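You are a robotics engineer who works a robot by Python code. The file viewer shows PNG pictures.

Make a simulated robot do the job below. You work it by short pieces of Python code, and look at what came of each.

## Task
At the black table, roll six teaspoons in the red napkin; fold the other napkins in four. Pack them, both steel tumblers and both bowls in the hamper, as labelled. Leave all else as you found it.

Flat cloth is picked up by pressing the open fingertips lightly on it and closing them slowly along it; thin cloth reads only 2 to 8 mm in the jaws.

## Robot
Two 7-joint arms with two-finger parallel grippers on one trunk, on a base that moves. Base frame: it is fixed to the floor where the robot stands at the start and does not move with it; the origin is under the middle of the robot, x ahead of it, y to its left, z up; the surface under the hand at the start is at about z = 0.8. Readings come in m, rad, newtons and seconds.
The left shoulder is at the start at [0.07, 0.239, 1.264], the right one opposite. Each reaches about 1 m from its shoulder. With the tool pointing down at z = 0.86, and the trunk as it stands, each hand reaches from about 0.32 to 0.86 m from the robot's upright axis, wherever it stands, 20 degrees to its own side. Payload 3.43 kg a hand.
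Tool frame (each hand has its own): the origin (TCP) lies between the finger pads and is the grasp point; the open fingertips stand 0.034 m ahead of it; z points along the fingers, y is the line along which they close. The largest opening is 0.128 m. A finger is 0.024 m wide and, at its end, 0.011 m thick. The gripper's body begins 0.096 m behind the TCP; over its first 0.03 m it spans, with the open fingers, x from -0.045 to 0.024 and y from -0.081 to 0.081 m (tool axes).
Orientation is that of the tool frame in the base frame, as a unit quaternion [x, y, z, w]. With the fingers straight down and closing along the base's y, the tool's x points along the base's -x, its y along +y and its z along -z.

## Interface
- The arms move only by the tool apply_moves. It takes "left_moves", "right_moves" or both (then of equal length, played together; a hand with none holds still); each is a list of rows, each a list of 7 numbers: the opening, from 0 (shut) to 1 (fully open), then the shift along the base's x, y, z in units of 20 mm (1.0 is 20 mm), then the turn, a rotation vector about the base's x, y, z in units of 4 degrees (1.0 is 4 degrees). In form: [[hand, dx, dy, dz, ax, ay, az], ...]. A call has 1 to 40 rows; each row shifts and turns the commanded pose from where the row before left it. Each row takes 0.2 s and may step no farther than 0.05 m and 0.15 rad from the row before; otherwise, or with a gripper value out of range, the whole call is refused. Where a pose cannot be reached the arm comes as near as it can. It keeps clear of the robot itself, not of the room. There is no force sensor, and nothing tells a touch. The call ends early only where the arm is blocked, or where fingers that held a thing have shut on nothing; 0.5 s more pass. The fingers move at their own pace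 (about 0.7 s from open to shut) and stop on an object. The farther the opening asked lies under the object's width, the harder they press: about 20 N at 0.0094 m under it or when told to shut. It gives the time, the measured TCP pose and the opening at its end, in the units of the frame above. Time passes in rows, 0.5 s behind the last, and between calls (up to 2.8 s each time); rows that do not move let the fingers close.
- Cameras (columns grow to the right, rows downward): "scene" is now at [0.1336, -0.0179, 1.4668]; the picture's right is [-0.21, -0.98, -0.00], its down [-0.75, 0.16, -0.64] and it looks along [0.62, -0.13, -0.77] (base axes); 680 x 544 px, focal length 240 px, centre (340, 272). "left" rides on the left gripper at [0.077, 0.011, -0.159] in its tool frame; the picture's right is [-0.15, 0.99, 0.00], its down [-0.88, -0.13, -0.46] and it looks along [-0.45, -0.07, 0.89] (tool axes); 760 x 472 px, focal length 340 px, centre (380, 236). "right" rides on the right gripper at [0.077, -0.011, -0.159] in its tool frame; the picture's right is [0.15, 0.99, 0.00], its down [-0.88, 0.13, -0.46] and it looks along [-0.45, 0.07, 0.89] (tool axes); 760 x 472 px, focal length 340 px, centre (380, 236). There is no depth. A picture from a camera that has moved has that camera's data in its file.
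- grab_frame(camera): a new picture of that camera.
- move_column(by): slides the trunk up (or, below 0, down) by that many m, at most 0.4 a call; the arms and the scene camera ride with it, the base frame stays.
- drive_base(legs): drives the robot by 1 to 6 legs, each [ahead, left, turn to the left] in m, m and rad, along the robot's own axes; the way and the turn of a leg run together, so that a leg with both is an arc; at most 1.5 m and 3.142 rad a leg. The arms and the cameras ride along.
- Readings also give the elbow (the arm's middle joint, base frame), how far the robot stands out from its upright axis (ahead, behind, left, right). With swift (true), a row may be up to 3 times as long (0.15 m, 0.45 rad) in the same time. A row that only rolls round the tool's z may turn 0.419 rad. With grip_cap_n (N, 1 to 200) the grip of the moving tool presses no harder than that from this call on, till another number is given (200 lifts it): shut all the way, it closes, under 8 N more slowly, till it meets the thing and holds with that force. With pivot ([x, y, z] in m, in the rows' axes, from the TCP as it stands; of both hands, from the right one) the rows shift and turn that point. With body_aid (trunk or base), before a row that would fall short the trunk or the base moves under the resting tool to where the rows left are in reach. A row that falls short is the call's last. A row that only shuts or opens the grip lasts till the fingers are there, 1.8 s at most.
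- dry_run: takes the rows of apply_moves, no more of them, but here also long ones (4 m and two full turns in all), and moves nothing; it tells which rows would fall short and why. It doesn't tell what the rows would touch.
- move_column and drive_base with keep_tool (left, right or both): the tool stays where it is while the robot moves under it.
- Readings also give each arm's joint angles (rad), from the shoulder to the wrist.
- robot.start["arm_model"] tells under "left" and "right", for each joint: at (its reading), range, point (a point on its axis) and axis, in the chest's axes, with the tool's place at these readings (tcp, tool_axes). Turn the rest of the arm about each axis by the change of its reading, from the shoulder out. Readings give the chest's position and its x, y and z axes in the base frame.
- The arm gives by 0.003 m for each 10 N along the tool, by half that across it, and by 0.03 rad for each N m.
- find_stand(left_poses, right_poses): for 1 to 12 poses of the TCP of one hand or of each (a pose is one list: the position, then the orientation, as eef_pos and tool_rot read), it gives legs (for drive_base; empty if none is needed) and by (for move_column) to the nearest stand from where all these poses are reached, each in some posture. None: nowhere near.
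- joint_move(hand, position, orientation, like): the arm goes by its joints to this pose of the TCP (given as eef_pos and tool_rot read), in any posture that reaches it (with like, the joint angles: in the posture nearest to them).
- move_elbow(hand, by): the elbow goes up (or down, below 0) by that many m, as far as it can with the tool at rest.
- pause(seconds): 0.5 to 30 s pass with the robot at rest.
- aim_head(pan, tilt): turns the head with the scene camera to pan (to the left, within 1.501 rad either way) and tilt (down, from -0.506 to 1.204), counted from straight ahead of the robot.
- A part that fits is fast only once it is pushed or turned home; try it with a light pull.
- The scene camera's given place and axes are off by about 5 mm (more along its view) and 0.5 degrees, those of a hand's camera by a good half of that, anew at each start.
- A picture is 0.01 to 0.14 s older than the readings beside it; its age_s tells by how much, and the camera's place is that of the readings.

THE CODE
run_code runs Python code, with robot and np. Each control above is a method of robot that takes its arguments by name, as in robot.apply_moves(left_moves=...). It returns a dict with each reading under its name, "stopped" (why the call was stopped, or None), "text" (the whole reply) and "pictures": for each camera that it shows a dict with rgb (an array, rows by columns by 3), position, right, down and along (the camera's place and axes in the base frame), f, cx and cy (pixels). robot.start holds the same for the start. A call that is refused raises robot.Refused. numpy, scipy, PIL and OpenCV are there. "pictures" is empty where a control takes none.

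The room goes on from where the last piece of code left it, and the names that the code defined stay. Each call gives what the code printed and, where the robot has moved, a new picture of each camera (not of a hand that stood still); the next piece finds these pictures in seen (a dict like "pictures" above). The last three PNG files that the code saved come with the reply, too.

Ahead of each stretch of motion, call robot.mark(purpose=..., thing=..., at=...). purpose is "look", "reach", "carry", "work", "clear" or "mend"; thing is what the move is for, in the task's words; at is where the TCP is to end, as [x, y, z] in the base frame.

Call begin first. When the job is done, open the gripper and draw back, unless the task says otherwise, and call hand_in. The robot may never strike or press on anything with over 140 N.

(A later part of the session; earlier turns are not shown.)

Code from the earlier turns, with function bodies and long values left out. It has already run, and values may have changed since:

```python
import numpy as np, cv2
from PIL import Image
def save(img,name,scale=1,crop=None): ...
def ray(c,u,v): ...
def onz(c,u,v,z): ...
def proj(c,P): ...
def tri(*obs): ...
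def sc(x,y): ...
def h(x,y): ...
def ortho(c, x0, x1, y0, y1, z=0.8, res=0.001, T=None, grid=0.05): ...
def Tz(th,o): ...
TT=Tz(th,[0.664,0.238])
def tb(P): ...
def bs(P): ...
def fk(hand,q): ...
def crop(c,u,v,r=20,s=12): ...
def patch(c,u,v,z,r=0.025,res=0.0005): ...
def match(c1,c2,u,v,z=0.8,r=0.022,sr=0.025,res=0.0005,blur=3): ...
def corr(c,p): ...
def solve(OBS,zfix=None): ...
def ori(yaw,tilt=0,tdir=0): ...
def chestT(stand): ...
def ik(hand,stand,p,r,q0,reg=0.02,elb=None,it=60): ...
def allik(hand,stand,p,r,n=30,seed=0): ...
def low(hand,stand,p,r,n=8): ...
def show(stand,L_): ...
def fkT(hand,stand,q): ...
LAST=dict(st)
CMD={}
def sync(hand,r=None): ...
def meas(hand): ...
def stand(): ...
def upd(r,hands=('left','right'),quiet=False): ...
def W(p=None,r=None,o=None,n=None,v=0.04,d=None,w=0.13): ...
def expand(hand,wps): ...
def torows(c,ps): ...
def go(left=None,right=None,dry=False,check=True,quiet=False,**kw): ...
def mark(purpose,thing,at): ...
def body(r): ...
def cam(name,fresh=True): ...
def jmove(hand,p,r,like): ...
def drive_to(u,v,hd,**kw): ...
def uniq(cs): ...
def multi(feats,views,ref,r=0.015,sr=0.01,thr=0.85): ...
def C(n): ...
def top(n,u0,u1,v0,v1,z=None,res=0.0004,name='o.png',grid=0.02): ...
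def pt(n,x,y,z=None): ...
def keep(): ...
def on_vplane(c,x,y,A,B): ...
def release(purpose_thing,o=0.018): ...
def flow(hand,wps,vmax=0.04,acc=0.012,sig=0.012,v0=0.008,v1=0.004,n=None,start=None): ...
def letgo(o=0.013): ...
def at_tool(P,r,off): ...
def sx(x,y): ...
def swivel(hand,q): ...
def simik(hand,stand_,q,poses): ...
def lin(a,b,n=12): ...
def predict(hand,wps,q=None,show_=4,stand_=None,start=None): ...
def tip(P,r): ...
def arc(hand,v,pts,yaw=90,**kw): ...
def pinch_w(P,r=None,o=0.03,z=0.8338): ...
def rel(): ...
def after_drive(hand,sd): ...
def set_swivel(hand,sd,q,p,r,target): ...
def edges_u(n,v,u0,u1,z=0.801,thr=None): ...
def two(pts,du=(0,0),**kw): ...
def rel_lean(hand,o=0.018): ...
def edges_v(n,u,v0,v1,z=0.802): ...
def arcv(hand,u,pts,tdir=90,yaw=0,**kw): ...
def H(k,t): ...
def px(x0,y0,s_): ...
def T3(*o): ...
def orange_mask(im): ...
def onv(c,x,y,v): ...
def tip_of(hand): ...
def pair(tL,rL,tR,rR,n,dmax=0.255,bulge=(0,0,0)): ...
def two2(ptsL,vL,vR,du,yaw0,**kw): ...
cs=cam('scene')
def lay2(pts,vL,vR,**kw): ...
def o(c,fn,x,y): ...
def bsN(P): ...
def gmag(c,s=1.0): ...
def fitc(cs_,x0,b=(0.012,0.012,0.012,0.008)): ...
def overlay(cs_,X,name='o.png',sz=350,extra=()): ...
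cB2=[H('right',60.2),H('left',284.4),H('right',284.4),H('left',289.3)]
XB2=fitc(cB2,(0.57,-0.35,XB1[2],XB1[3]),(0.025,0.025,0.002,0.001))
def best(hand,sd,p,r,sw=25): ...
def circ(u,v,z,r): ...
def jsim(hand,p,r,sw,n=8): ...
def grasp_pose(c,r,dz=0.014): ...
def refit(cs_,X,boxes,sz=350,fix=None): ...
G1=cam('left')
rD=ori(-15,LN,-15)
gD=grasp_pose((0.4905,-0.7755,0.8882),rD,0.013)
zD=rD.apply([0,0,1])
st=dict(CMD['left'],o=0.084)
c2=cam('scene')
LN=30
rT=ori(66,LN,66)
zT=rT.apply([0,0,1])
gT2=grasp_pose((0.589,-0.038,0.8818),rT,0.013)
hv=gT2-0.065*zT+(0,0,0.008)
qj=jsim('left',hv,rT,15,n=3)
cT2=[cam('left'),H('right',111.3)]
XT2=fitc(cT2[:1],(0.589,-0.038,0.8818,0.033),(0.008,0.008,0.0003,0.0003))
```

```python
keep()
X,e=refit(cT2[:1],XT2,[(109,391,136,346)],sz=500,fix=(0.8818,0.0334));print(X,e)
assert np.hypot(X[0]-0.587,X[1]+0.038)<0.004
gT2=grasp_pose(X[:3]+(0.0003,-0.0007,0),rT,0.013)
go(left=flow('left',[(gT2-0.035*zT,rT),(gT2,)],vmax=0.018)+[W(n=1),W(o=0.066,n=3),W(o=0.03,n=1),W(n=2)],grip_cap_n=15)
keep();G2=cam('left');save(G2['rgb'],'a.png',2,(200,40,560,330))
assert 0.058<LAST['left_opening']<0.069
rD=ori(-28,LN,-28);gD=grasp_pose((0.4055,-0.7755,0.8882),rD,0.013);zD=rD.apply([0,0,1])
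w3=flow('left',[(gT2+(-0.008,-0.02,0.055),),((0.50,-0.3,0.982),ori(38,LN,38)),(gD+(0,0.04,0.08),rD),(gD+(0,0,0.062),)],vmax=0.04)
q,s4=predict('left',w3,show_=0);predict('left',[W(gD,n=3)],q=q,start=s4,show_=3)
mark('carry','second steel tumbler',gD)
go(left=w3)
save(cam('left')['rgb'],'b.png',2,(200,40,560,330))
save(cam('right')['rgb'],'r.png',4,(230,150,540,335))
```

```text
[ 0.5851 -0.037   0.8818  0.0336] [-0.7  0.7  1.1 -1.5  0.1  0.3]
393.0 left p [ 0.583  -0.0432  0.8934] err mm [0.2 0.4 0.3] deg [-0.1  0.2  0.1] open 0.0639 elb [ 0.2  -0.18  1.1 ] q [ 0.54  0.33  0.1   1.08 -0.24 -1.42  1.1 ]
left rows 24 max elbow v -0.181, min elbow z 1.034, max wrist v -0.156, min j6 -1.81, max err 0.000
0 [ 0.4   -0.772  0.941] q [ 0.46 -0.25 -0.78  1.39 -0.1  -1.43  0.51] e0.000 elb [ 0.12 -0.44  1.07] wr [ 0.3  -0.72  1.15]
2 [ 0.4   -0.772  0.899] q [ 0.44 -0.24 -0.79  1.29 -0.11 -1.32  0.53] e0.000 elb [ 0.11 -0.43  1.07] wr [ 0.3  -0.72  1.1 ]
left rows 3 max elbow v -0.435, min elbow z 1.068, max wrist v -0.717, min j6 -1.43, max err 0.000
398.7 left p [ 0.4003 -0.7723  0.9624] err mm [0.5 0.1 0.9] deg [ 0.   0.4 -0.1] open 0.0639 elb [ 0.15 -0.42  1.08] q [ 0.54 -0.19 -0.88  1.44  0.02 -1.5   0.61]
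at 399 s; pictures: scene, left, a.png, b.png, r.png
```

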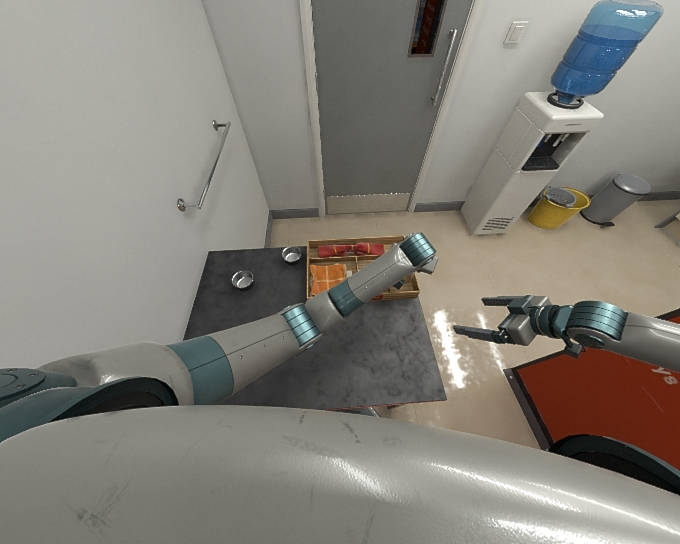

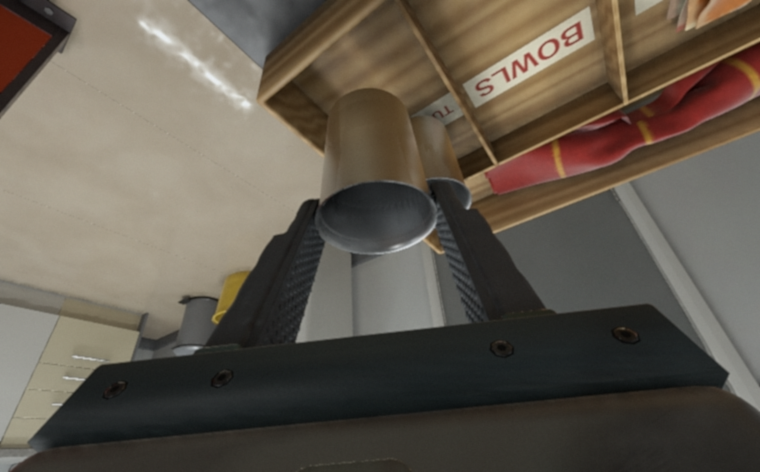

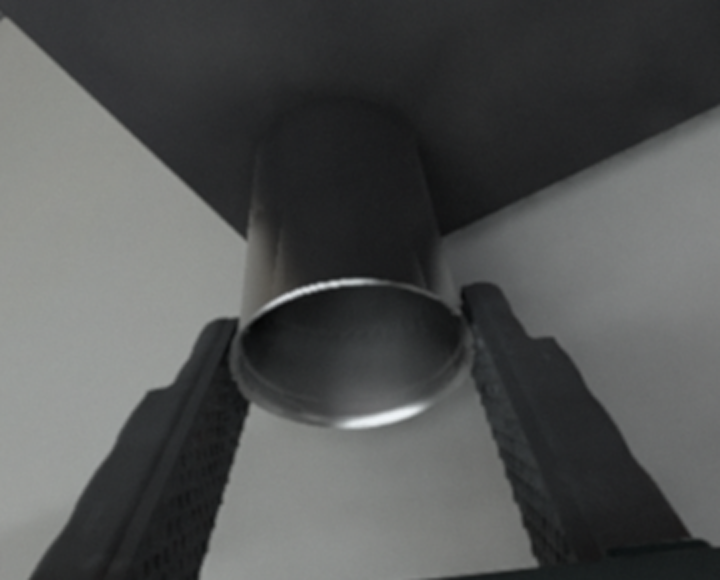

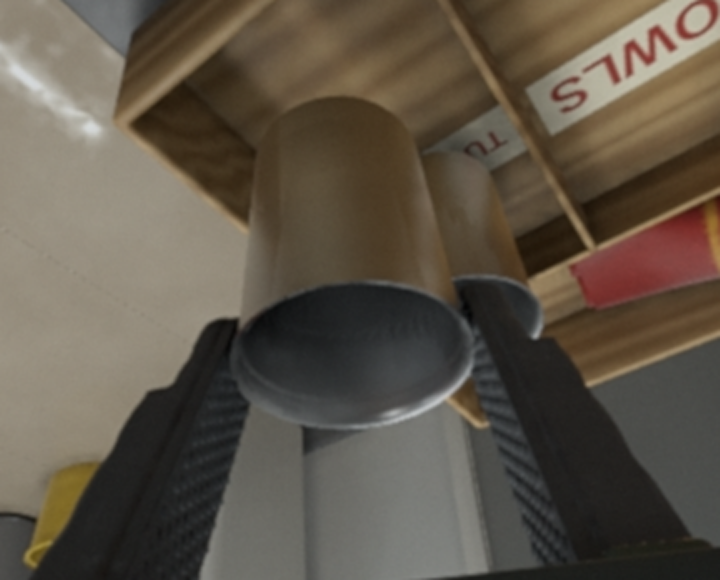

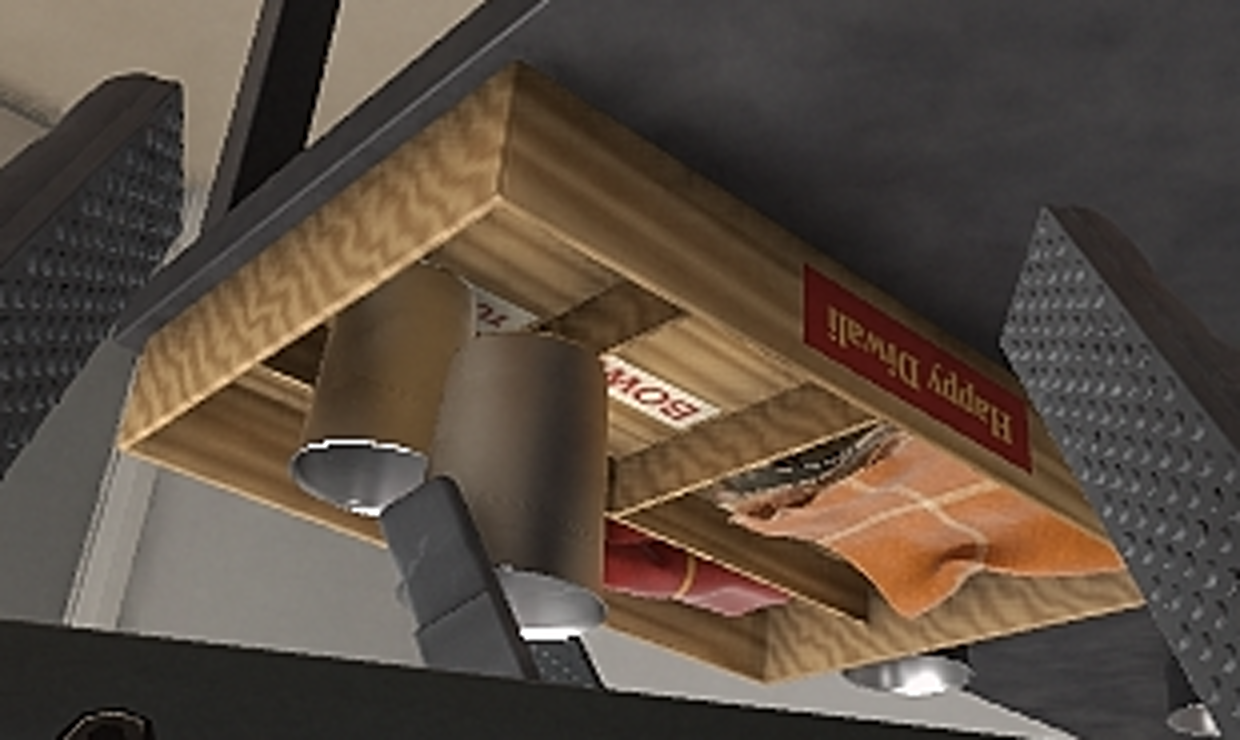

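```python
keep()
go(left=flow('left',[(gD+(0,0,0.02),),(gD,)],vmax=0.015,v1=0.002)+[W(n=1)])
mark('clear','second steel tumbler',gD+(-0.015,0.03,0.08))
st=dict(CMD['left'],o=0.083)
rB=ori(-55,15,-55);zB=rB.apply([0,0,1]);gB2=grasp_pose((0.565,-0.359,0.839),rB,0.022)
w=[W(o=0.083,n=2),W(n=1)]+flow('left',[(gD-0.03*zD+(0,0,0.012),),(gD+(-0.012,0.03,0.075),None,0.086),((0.50,-0.48,0.97),ori(-45,20,-45),0.1),(gB2-0.06*zB,rB,0.1)],start=st,vmax=0.04)
q,s2=predict('left',w,show_=5)
q,s3=predict('left',[W(gB2,n=3)],q=q,start=s2,show_=3)
rD1=ori(-36,15,-36);gBD=grasp_pose((0.491,-0.6715,0.846),rD1,0.022)
w3=flow('left',[(gB2+(0,0,0.075),),(gBD+(0,0.03,0.075),rD1),(gBD+(0,0,0.045),),(gBD,)],start=s3)
predict('left',w3,q=q,start=s3,show_=6)
go(left=w,dry=True)
```

```text
400.3 left p [ 0.4003 -0.7714  0.9009] err mm [0.5 1.  1.4] deg [ 0.   0.4 -0.1] open 0.0639 elb [ 0.14 -0.42  1.07] q [ 0.5  -0.18 -0.89  1.32 -0.01 -1.34  0.62]
0 [ 0.4   -0.772  0.899] q [ 0.5  -0.19 -0.9   1.3  -0.02 -1.32  0.63] e0.000 elb [ 0.14 -0.42  1.07] wr [ 0.3  -0.72  1.1 ]
5 [ 0.387 -0.752  0.959] q [ 0.5  -0.15 -0.88  1.52 -0.   -1.52  0.61] e0.000 elb [ 0.14 -0.4   1.07] wr [ 0.28 -0.7   1.16]
10 [ 0.446 -0.605  0.972] q [ 0.53  0.13 -0.73  1.7   0.33 -1.59  0.32] e0.000 elb [ 0.18 -0.29  1.07] wr [ 0.37 -0.55  1.19]
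15 [ 0.519 -0.431  0.952] q [ 0.59  0.41 -0.6   1.56  0.69 -1.52 -0.11] e0.000 elb [ 0.21 -0.17  1.11] wr [ 0.47 -0.38  1.18]
20 [ 0.553 -0.342  0.918] q [ 0.63  0.5  -0.59  1.34  0.82 -1.44 -0.41] e0.000 elb [ 0.22 -0.13  1.13] wr [ 0.52 -0.29  1.15]
left rows 21 max elbow v -0.133, min elbow z 1.068, max wrist v -0.292, min j6 -1.59, max err 0.000
0 [ 0.556 -0.346  0.899] q [ 0.63  0.48 -0.6   1.28  0.81 -1.4  -0.43] e0.000 elb [ 0.22 -0.14  1.13] wr [ 0.52 -0.3   1.13]
2 [ 0.562 -0.354  0.86 ] q [ 0.63  0.43 -0.62  1.16  0.79 -1.31 -0.48] e0.000 elb [ 0.22 -0.16  1.12] wr [ 0.53 -0.3   1.09]
left rows 3 max elbow v -0.142, min elbow z 1.124, max wrist v -0.296, min j6 -1.40, max err 0.000
0 [ 0.562 -0.354  0.873] q [ 0.63  0.44 -0.61  1.19  0.79 -1.34 -0.47] e0.000 elb [ 0.22 -0.16  1.13] wr [ 0.53 -0.3   1.1 ]
6 [ 0.534 -0.458  0.938] q [ 0.66  0.34 -0.65  1.41  0.66 -1.52 -0.11] e0.000 elb [ 0.23 -0.2   1.12] wr [ 0.49 -0.41  1.17]
12 [ 0.486 -0.652  0.928] q [ 0.69 -0.02 -0.77  1.25  0.38 -1.53  0.29] e0.000 elb [ 0.22 -0.36  1.11] wr [ 0.44 -0.62  1.16]
16 [ 0.486 -0.668  0.867] q [ 0.68 -0.07 -0.79  1.06  0.35 -1.36  0.26] e0.000 elb [ 0.21 -0.38  1.11] wr [ 0.44 -0.63  1.1 ]
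left rows 17 max elbow v -0.146, min elbow z 1.110, max wrist v -0.304, min j6 -1.57, max err 0.000
dry ok 21
at 400 s; pictures: scene, left
```

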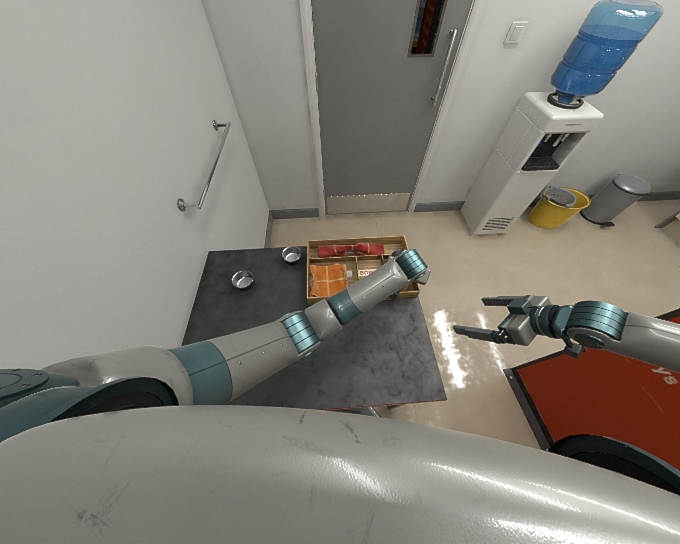

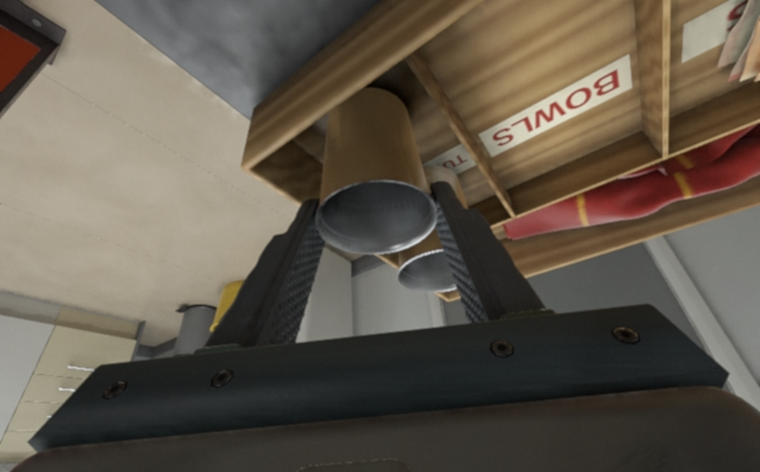

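```python
keep()
w=[W(o=0.083,n=2),W(n=1)]+flow('left',[(gD-0.03*zD+(0,0,0.012),None,0.084),(gD+(-0.008,0.03,0.075),None,0.1)],start=st,vmax=0.03)
go(left=w);keep()
hv=gB2-0.06*zB
qj=jsim('left',hv,rB,22,n=6)
P_=np.array([fkT('left',stand(),np.array(LAST['left_joint angles'])*(1-t)+qj*t)[0] for t in np.linspace(0,1,15)])
assert P_[:,2].min()>0.91
mark('reach','first steel bowl',gB2)
jmove('left',hv,rB,qj)
cB2=[cam('left'),H('right',60.2),H('right',358.2)]
XB2=fitc(cB2,(0.565,-0.359,0.839,0.0405),(0.006,0.006,0.004,0.002));print(XB2)
Image.fromarray(overlay(cB2,XB2,sz=480)).save('o.png')
```

```text
403.0 left p [ 0.3921 -0.7411  0.9756] err mm [0.3 1.4 1.1] deg [ 0.1  0.1 -0.2] open 0.1004 elb [ 0.15 -0.39  1.07] q [ 0.51 -0.13 -0.87  1.58  0.03 -1.57  0.6 ]
0.00 [ 0.392 -0.739  0.98 ] z [ 0.44 -0.24 -0.86] elb [ 0.15 -0.4   1.07]
0.17 [ 0.431 -0.677  0.952] z [ 0.38 -0.18 -0.91] elb [ 0.16 -0.36  1.07]
0.33 [ 0.464 -0.611  0.931] z [ 0.31 -0.15 -0.94] elb [ 0.17 -0.33  1.07]
0.50 [ 0.493 -0.544  0.917] z [ 0.25 -0.14 -0.96] elb [ 0.18 -0.3   1.07]
0.67 [ 0.517 -0.476  0.91 ] z [ 0.2  -0.15 -0.97] elb [ 0.19 -0.27  1.08]
0.83 [ 0.537 -0.409  0.911] z [ 0.16 -0.17 -0.97] elb [ 0.19 -0.23  1.08]
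1.00 [ 0.553 -0.342  0.918] z [ 0.15 -0.21 -0.97] elb [ 0.2  -0.2   1.09]
[ 0.53  0.3  -0.22  1.34  0.54 -1.61 -0.62] 1.023170722192157e-06
Traceback (most recent call last):
  File "code155", line 7, in <module>
    assert P_[:,2].min()>0.91
           ^^^^^^^^^^^^^^^^^^
AssertionError
at 403 s; pictures: scene, left
```

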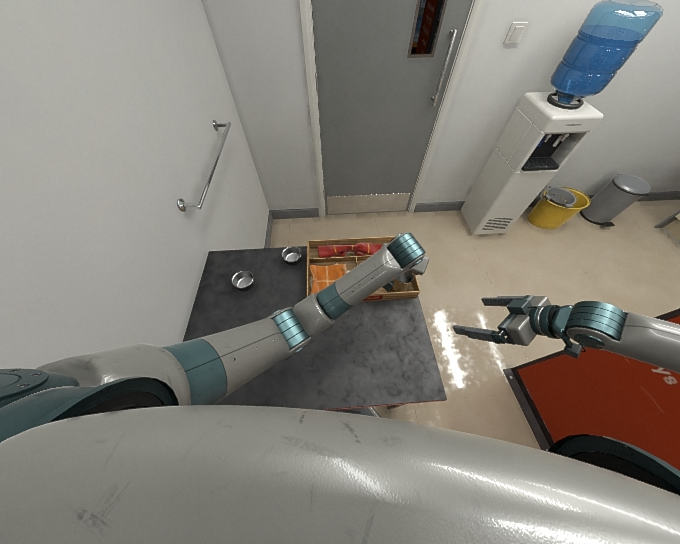

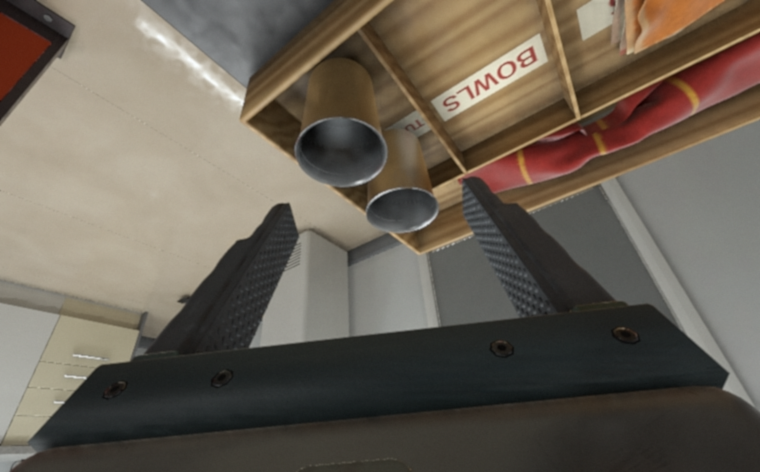

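```python
hv=gB2-0.085*zB
qj=jsim('left',hv,rB,22,n=6)
P_=np.array([fkT('left',stand(),np.array(LAST['left_joint angles'])*(1-t)+qj*t)[0] for t in np.linspace(0,1,15)])
assert P_[:,2].min()>0.92
mark('reach','first steel bowl',gB2)
jmove('left',hv,rB,qj)
cB2=[cam('left'),H('right',60.2),H('right',358.2)]
XB2=fitc(cB2,(0.565,-0.359,0.839,0.0405),(0.006,0.006,0.004,0.002));print(XB2)
Image.fromarray(overlay(cB2,XB2,sz=480)).save('o.png')
```

```text
0.00 [ 0.392 -0.739  0.98 ] z [ 0.44 -0.24 -0.86] elb [ 0.15 -0.4   1.07]
0.17 [ 0.431 -0.675  0.955] z [ 0.38 -0.18 -0.91] elb [ 0.16 -0.36  1.07]
0.33 [ 0.464 -0.608  0.938] z [ 0.31 -0.15 -0.94] elb [ 0.17 -0.33  1.07]
0.50 [ 0.492 -0.54   0.928] z [ 0.25 -0.14 -0.96] elb [ 0.18 -0.3   1.07]
0.67 [ 0.515 -0.471  0.925] z [ 0.2  -0.14 -0.97] elb [ 0.19 -0.26  1.08]
0.83 [ 0.534 -0.403  0.93 ] z [ 0.16 -0.17 -0.97] elb [ 0.19 -0.23  1.09]
1.00 [ 0.549 -0.336  0.942] z [ 0.15 -0.21 -0.97] elb [ 0.2  -0.2   1.09]
[ 0.54  0.31 -0.2   1.4   0.55 -1.67 -0.61] 9.055278954860813e-07
405.4 left p [ 0.5488 -0.3356  0.9424] err mm [0. 0. 0.] deg [0. 0. 0.] open 0.1004 elb [ 0.19 -0.19  1.1 ] q [ 0.54  0.33 -0.21  1.42  0.56 -1.67 -0.6 ]
[ 0.5646 -0.3577  0.8422  0.0392]
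at 405 s; pictures: scene, left, o.png
```

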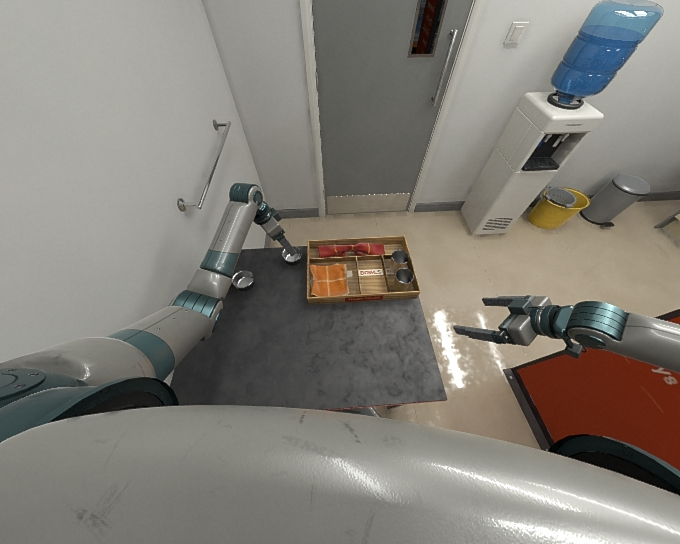

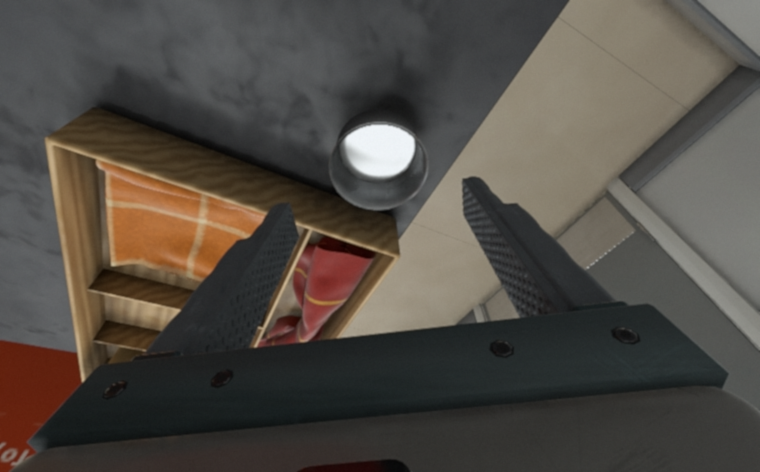

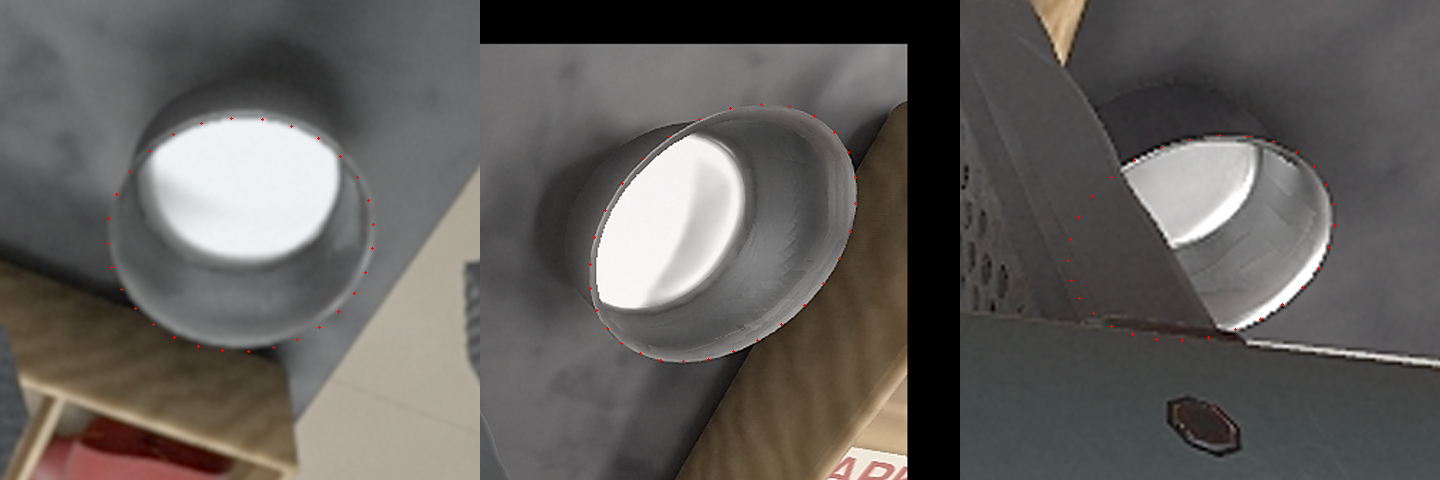

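```python
keep()
X,e=refit(cB2,XB2,[(108,376,110,346),(589,857,105,362),(np.nan,1336,135,np.nan)],sz=480);print(X,e)
cB1=[H('left',351.0),H('left',342.4),H('right',161.4),H('right',31.2)]
XB1=fitc(cB1,(0.458,-0.1747,0.839,0.040),(0.005,0.005,0.004,0.002));print(XB1)
Image.fromarray(np.vstack([overlay(cB1,XB1),overlay([H('left',289.3),H('right',289.3),H('right',363.2),cB2[0]],X,extra=[(X[0],X[1],0.8,0.033)])])).save('o.png')
```

```text
[ 0.5644 -0.357   0.8429  0.0392] [-0.6 -0.7  2.3  1.7 -0.8 -1.1 -0.8  0.2  0.   0.5  0.2  0. ]
[ 0.4577 -0.1744  0.8386  0.0401]
at 405 s; pictures: o.png
```

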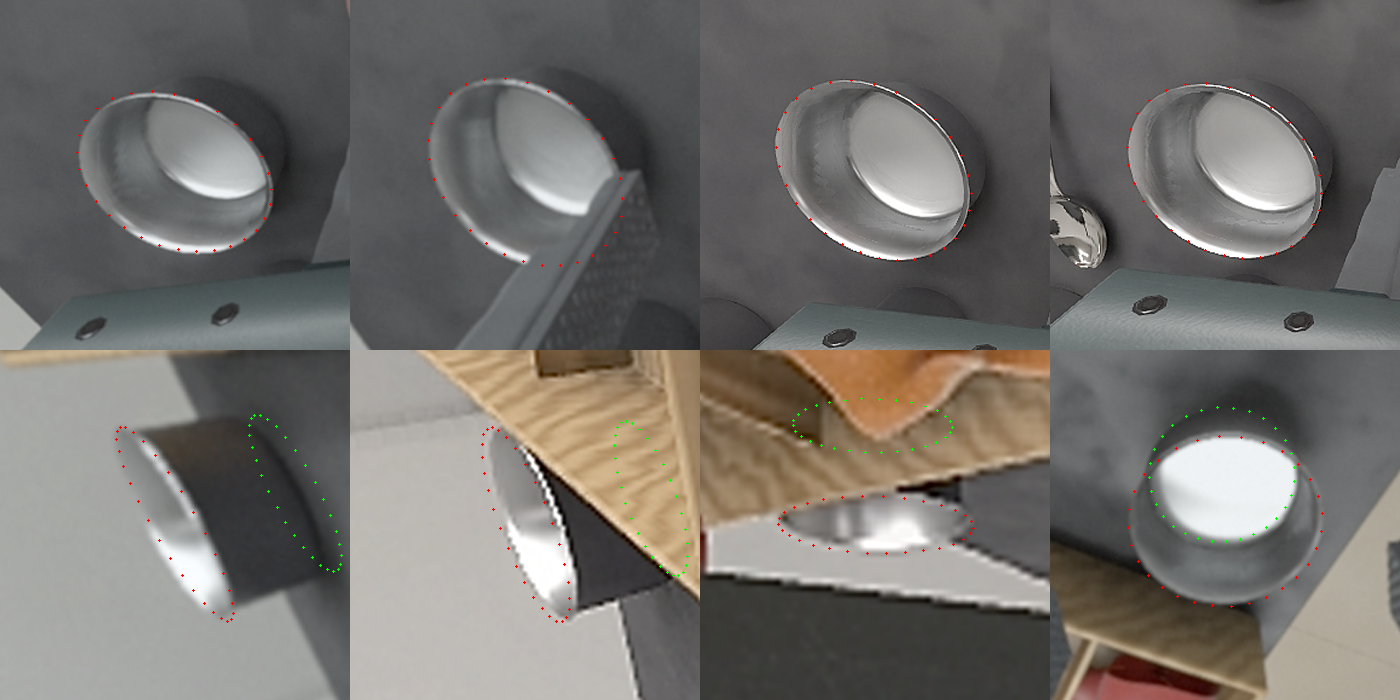

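```python
X,e=refit(cB2[:1],XB2,[(108,376,110,346)],sz=480,fix=(0.839,0.040));print(X,e)
assert np.hypot(X[0]-0.565,X[1]+0.358)<0.004
gB2=grasp_pose(X[:3]+(-0.0003,-0.0007,-0.0003),rB,0.022)
go(left=flow('left',[(gB2-0.04*zB,rB),(gB2,)],vmax=0.02)+[W(n=1),W(o=0.08,n=3),W(o=0.04,n=1),W(n=2)],grip_cap_n=15)
keep();G3=cam('left');save(G3['rgb'],'a.png',2,(200,40,560,330))
assert 0.072<LAST['left_opening']<0.083
rD1=ori(-36,15,-36);gBD=grasp_pose((0.4905,-0.672,0.8465),rD1,0.022)
w3=flow('left',[(gB2+(0,0,0.08),),(gBD+(0,0.035,0.078),rD1),(gBD+(0,0,0.055),)],vmax=0.035)
predict('left',w3,show_=0)
mark('carry','first steel bowl',gBD)
go(left=w3)
save(cam('left')['rgb'],'b.png',2,(200,40,560,330))
top(cam('left'),0.34,0.58,-0.78,-0.58,z=0.837,res=0.0003)
```

```text
[ 0.5653 -0.3573  0.839   0.0399] [-0.2  0.2 -0.   0.1 -0.  -0.3]
408.6 left p [ 0.5619 -0.3533  0.8604] err mm [ 0.2 -0.   0.5] deg [0.2 0.3 0.3] open 0.0756 elb [ 0.2  -0.22  1.09] q [ 0.55  0.27 -0.26  1.16  0.52 -1.46 -0.66]
left rows 16 max elbow v -0.207, min elbow z 1.081, max wrist v -0.303, min j6 -1.68, max err 0.000
412.4 left p [ 0.4864 -0.6696  0.923 ] err mm [ 0.5 -1.   0.2] deg [ 0.1  0.1 -0.1] open 0.0756 elb [ 0.17 -0.42  1.1 ] q [ 0.59 -0.2  -0.46  1.21  0.08 -1.56  0.06]
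at 412 s; pictures: scene, left, a.png, b.png, o.png
```

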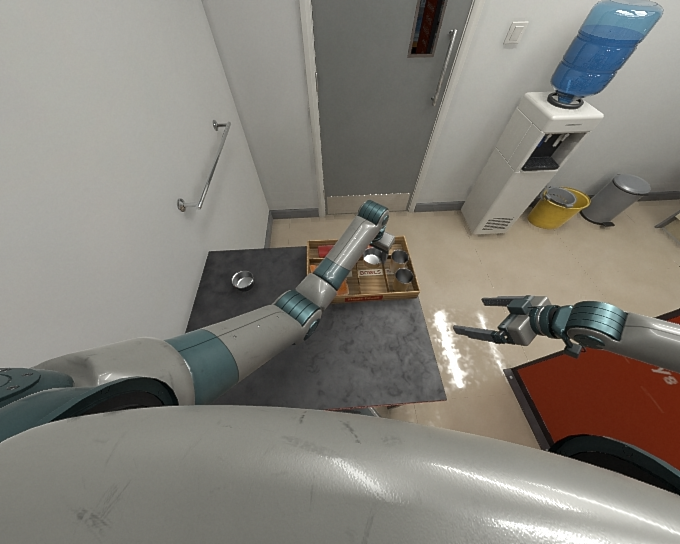

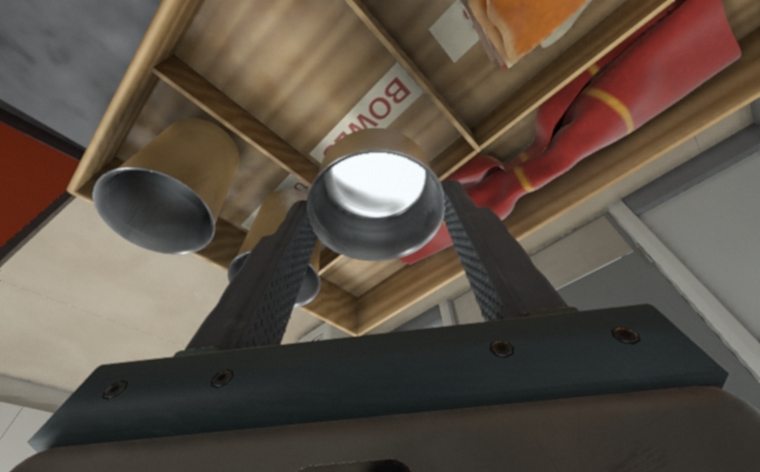

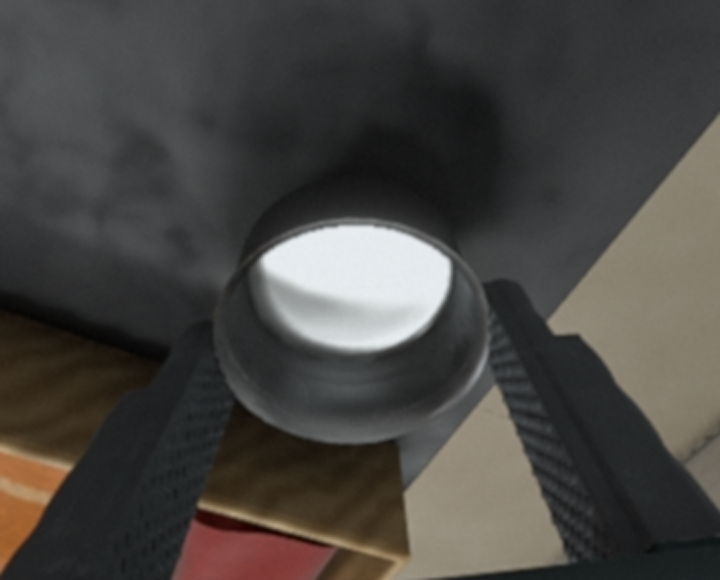

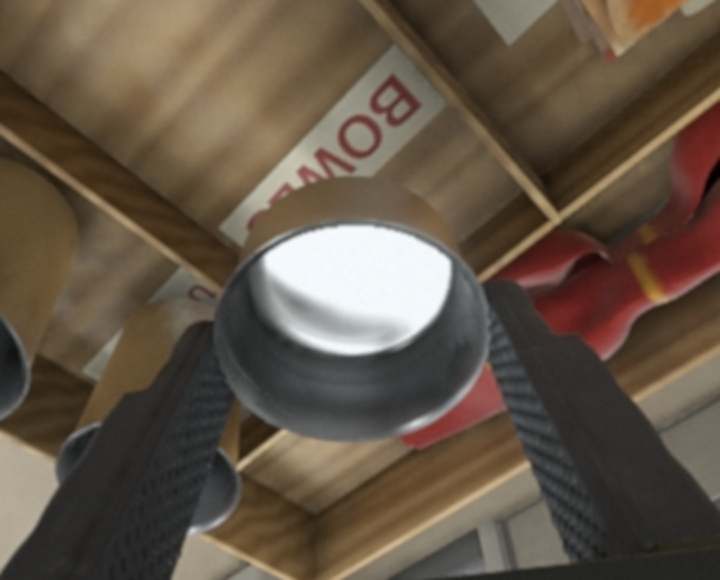

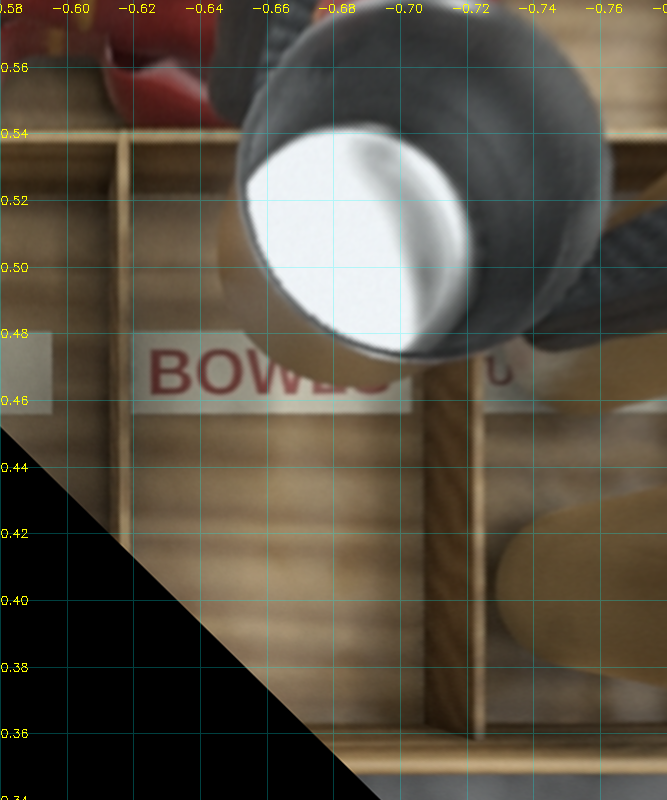

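```python
keep()
gBD=grasp_pose((0.4918,-0.6692,0.8460),rD1,0.022);zD=rD1.apply([0,0,1])
go(left=flow('left',[(gBD+(0,0,0.03),),(gBD,)],vmax=0.013,v1=0.002)+[W(n=1)])
keep();save(cam('left')['rgb'],'a.png',2,(200,40,560,330))
mark('clear','first steel bowl',gBD+(-0.012,0.03,0.085))
st=dict(CMD['left'],o=0.0855)
go(left=[W(o=0.0855,n=2),W(n=1)]+flow('left',[(gBD+(-0.002,0.001,0.025),None,0.0865),(gBD+(-0.012,0.025,0.085),None,0.1)],start=st,vmax=0.025))
top(cam('left'),0.34,0.58,-0.78,-0.58,z=0.8455,res=0.0003)
rB1=ori(-33,10,-33);zB1=rB1.apply([0,0,1]);gB1=grasp_pose((0.4577,-0.1744,0.839),rB1,0.022)
hv=gB1-0.08*zB1
qj=jsim('left',hv,rB1,12,n=6)
```

```text
414.1 left p [ 0.4874 -0.6664  0.8677] err mm [ 0.2 -0.6  0.4] deg [ 0.1  0.1 -0.1] open 0.0756 elb [ 0.17 -0.42  1.1 ] q [ 0.58 -0.2  -0.46  1.07  0.08 -1.41  0.05]
416.6 left p [ 0.4749 -0.6415  0.9524] err mm [-0.3 -0.7  0.1] deg [ 0.1 -0.1  0.5] open 0.0986 elb [ 0.17 -0.4   1.09] q [ 0.56 -0.16 -0.44  1.39  0.09 -1.69  0.05]
0.00 [ 0.475 -0.641  0.958] z [ 0.22 -0.15 -0.96] elb [ 0.17 -0.4   1.09]
0.17 [ 0.484 -0.565  0.938] z [ 0.17 -0.15 -0.97] elb [ 0.16 -0.37  1.07]
0.33 [ 0.487 -0.486  0.924] z [ 0.14 -0.15 -0.98] elb [ 0.15 -0.33  1.06]
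0.50 [ 0.484 -0.405  0.916] z [ 0.12 -0.15 -0.98] elb [ 0.14 -0.29  1.05]
0.67 [ 0.475 -0.324  0.916] z [ 0.12 -0.14 -0.98] elb [ 0.13 -0.25  1.04]
0.83 [ 0.461 -0.243  0.923] z [ 0.13 -0.12 -0.98] elb [ 0.11 -0.21  1.04]
1.00 [ 0.443 -0.165  0.939] z [ 0.15 -0.09 -0.98] elb [ 0.1  -0.17  1.04]
[ 0.26  0.29  0.28  1.73  0.34 -1.91 -0.6 ] 0.00019817720154360422
at 417 s; pictures: scene, left, a.png, o.png
```

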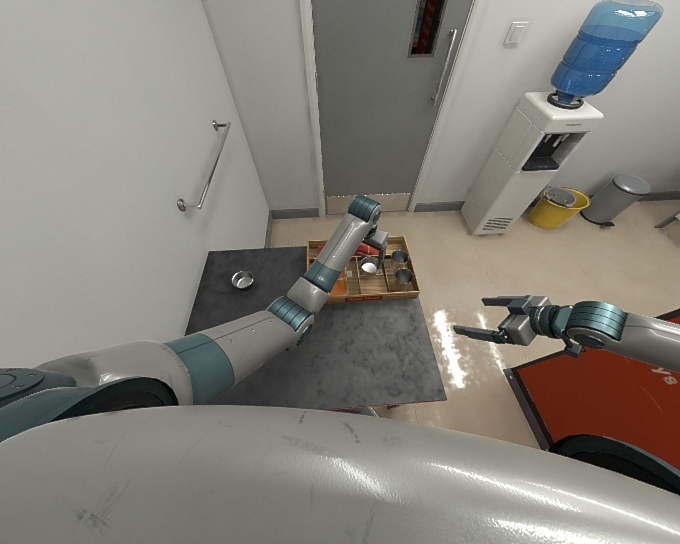

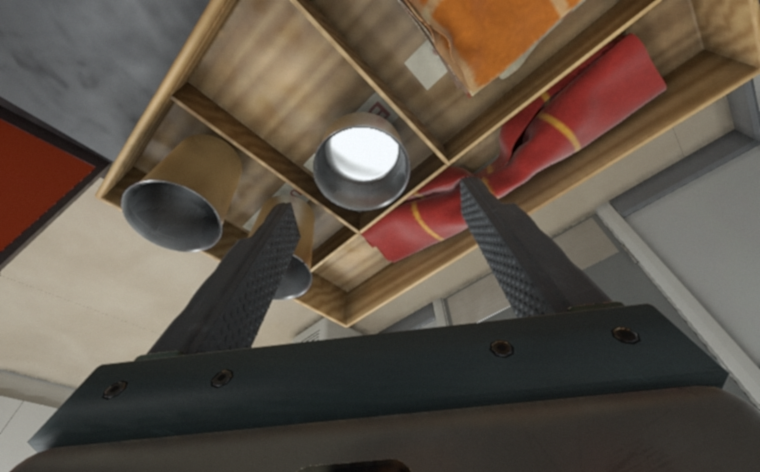

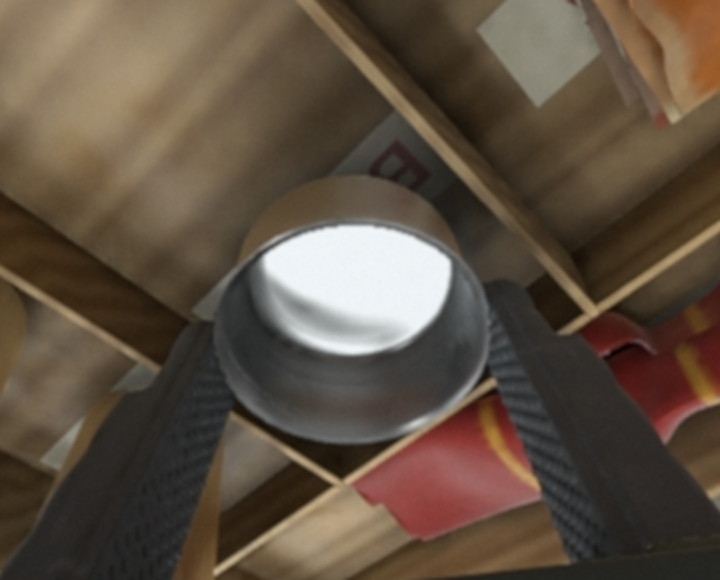

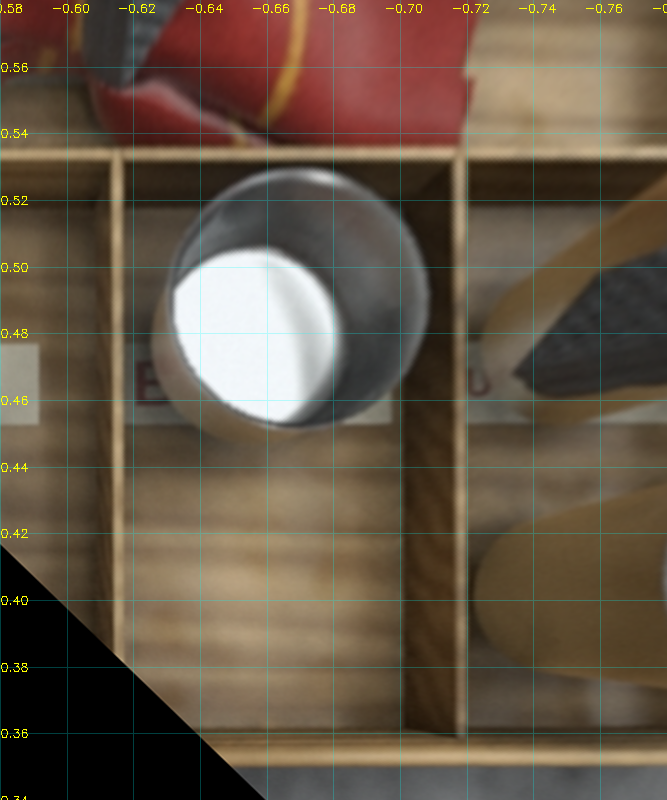

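```python
keep()
rB1=ori(-33,11,-33);zB1=rB1.apply([0,0,1]);gB1=grasp_pose((0.4577,-0.1744,0.839),rB1,0.022)
hv=gB1-0.09*zB1
qj=jsim('left',hv,rB1,12,n=3)
P_=np.array([fkT('left',stand(),np.array(LAST['left_joint angles'])*(1-t)+qj*t)[0] for t in np.linspace(0,1,15)])
assert P_[:,2].min()>0.918
mark('reach','second steel bowl',gB1)
jmove('left',hv,rB1,qj)
cB1=[cam('left')]
XB1=fitc(cB1,(0.4577,-0.1744,0.839,0.0397),(0.005,0.005,0.0003,0.0003));print(XB1)
Image.fromarray(overlay(cB1,XB1,sz=480)).save('o.png')
```

```text
0.00 [ 0.475 -0.641  0.958] z [ 0.22 -0.15 -0.96] elb [ 0.17 -0.4   1.09]
0.33 [ 0.486 -0.486  0.926] z [ 0.14 -0.16 -0.98] elb [ 0.15 -0.33  1.06]
0.67 [ 0.474 -0.322  0.922] z [ 0.13 -0.15 -0.98] elb [ 0.13 -0.25  1.04]
1.00 [ 0.44  -0.163  0.949] z [ 0.16 -0.1  -0.98] elb [ 0.09 -0.17  1.04]
[ 0.25  0.3   0.29  1.76  0.35 -1.93 -0.6 ] 9.58525479550261e-07
419.4 left p [ 0.4397 -0.1624  0.9486] err mm [0. 0. 0.] deg [0. 0. 0.] open 0.0986 elb [ 0.09 -0.16  1.04] q [ 0.25  0.32  0.28  1.76  0.38 -1.92 -0.58]
[ 0.4573 -0.1773  0.8387  0.0394]
at 419 s; pictures: scene, left, o.png
```

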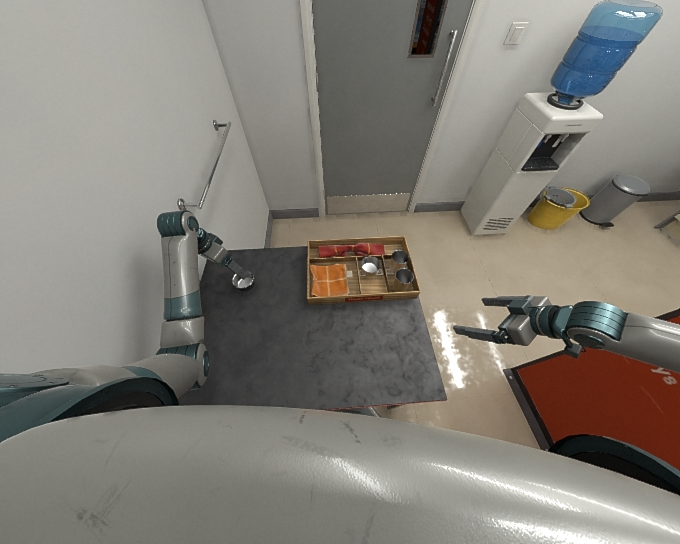

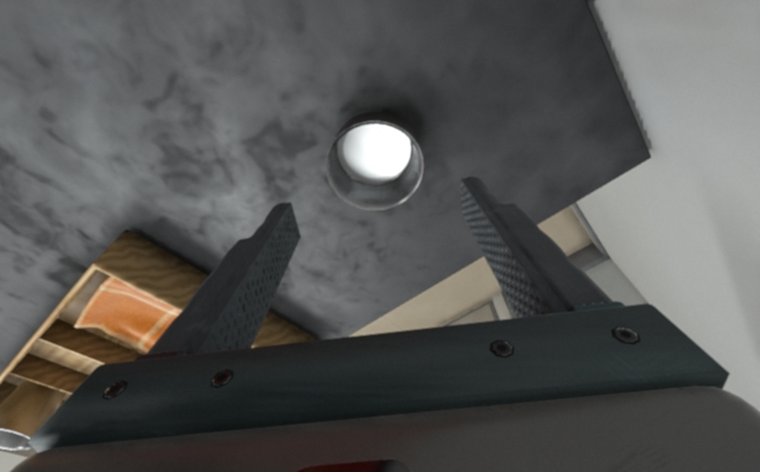

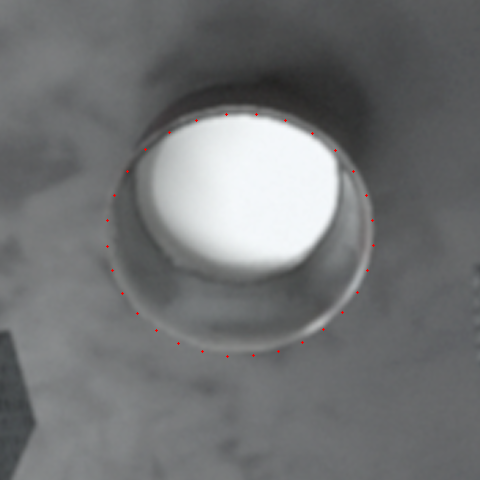

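```python
keep()
X,e=refit(cB1,XB1,[(107,375,105,352)],sz=480,fix=(0.839,0.0398));print(X,e)
assert np.hypot(X[0]-0.4577,X[1]+0.175)<0.004
gB1=grasp_pose(X[:3]+(0,0,-0.0003),rB1,0.022)
w=flow('left',[(gB1-0.04*zB1,rB1),(gB1,)],vmax=0.02)
predict('left',w,show_=0)
go(left=w+[W(n=1),W(o=0.08,n=3),W(o=0.04,n=1),W(n=2)],grip_cap_n=15)
keep();G4=cam('left');save(G4['rgb'],'a.png',2,(200,40,560,330));zpick=meas('left')[0][2]
assert 0.072<LAST['left_opening']<0.083
rD2=ori(-32,11,-32);gBD=grasp_pose((0.4045,-0.6695,0.8458),rD2,0.022)
w3=flow('left',[(gB1+(0,-0.02,0.075),),(gBD+(0,0.045,0.075),rD2),(gBD+(0,0,0.06),)],vmax=0.04)
predict('left',w3,show_=0)
mark('carry','second steel bowl',gBD)
go(left=w3)
c=cam('left');save(c['rgb'],'b.png',2,(200,40,560,330))
a=ortho(c,0.33,0.56,-0.76,-0.59,z=0.837,res=0.0003,T=TT,grid=0.02);b=ortho(c,0.33,0.56,-0.76,-0.59,z=0.9055,res=0.0003,T=TT,grid=0.02)
Image.fromarray(np.hstack([a,b])).save('o.png')
```

```text
[ 0.456  -0.1757  0.839   0.0396] [-0.3  0.3  0.1 -0.1 -0.  -0.3]
left rows 6 max elbow v -0.163, min elbow z 1.036, max wrist v -0.139, min j6 -1.88, max err 0.000
422.6 left p [ 0.4532 -0.174   0.8606] err mm [ 0.7 -0.6  0.3] deg [ 0.1 -0.2 -0.1] open 0.0769 elb [ 0.08 -0.17  1.04] q [ 0.22  0.28  0.23  1.56  0.34 -1.67 -0.61]
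left rows 19 max elbow v -0.175, min elbow z 1.028, max wrist v -0.152, min j6 -1.92, max err 0.000
427.0 left p [ 0.4011 -0.6678  0.9272] err mm [ 0.2 -0.6 -0.2] deg [-0.1 -0.3  0.2] open 0.0769 elb [ 0.14 -0.4   1.07] q [ 0.48 -0.17 -0.59  1.46  0.09 -1.74  0.26]
at 427 s; pictures: scene, left, a.png, b.png, o.png
```

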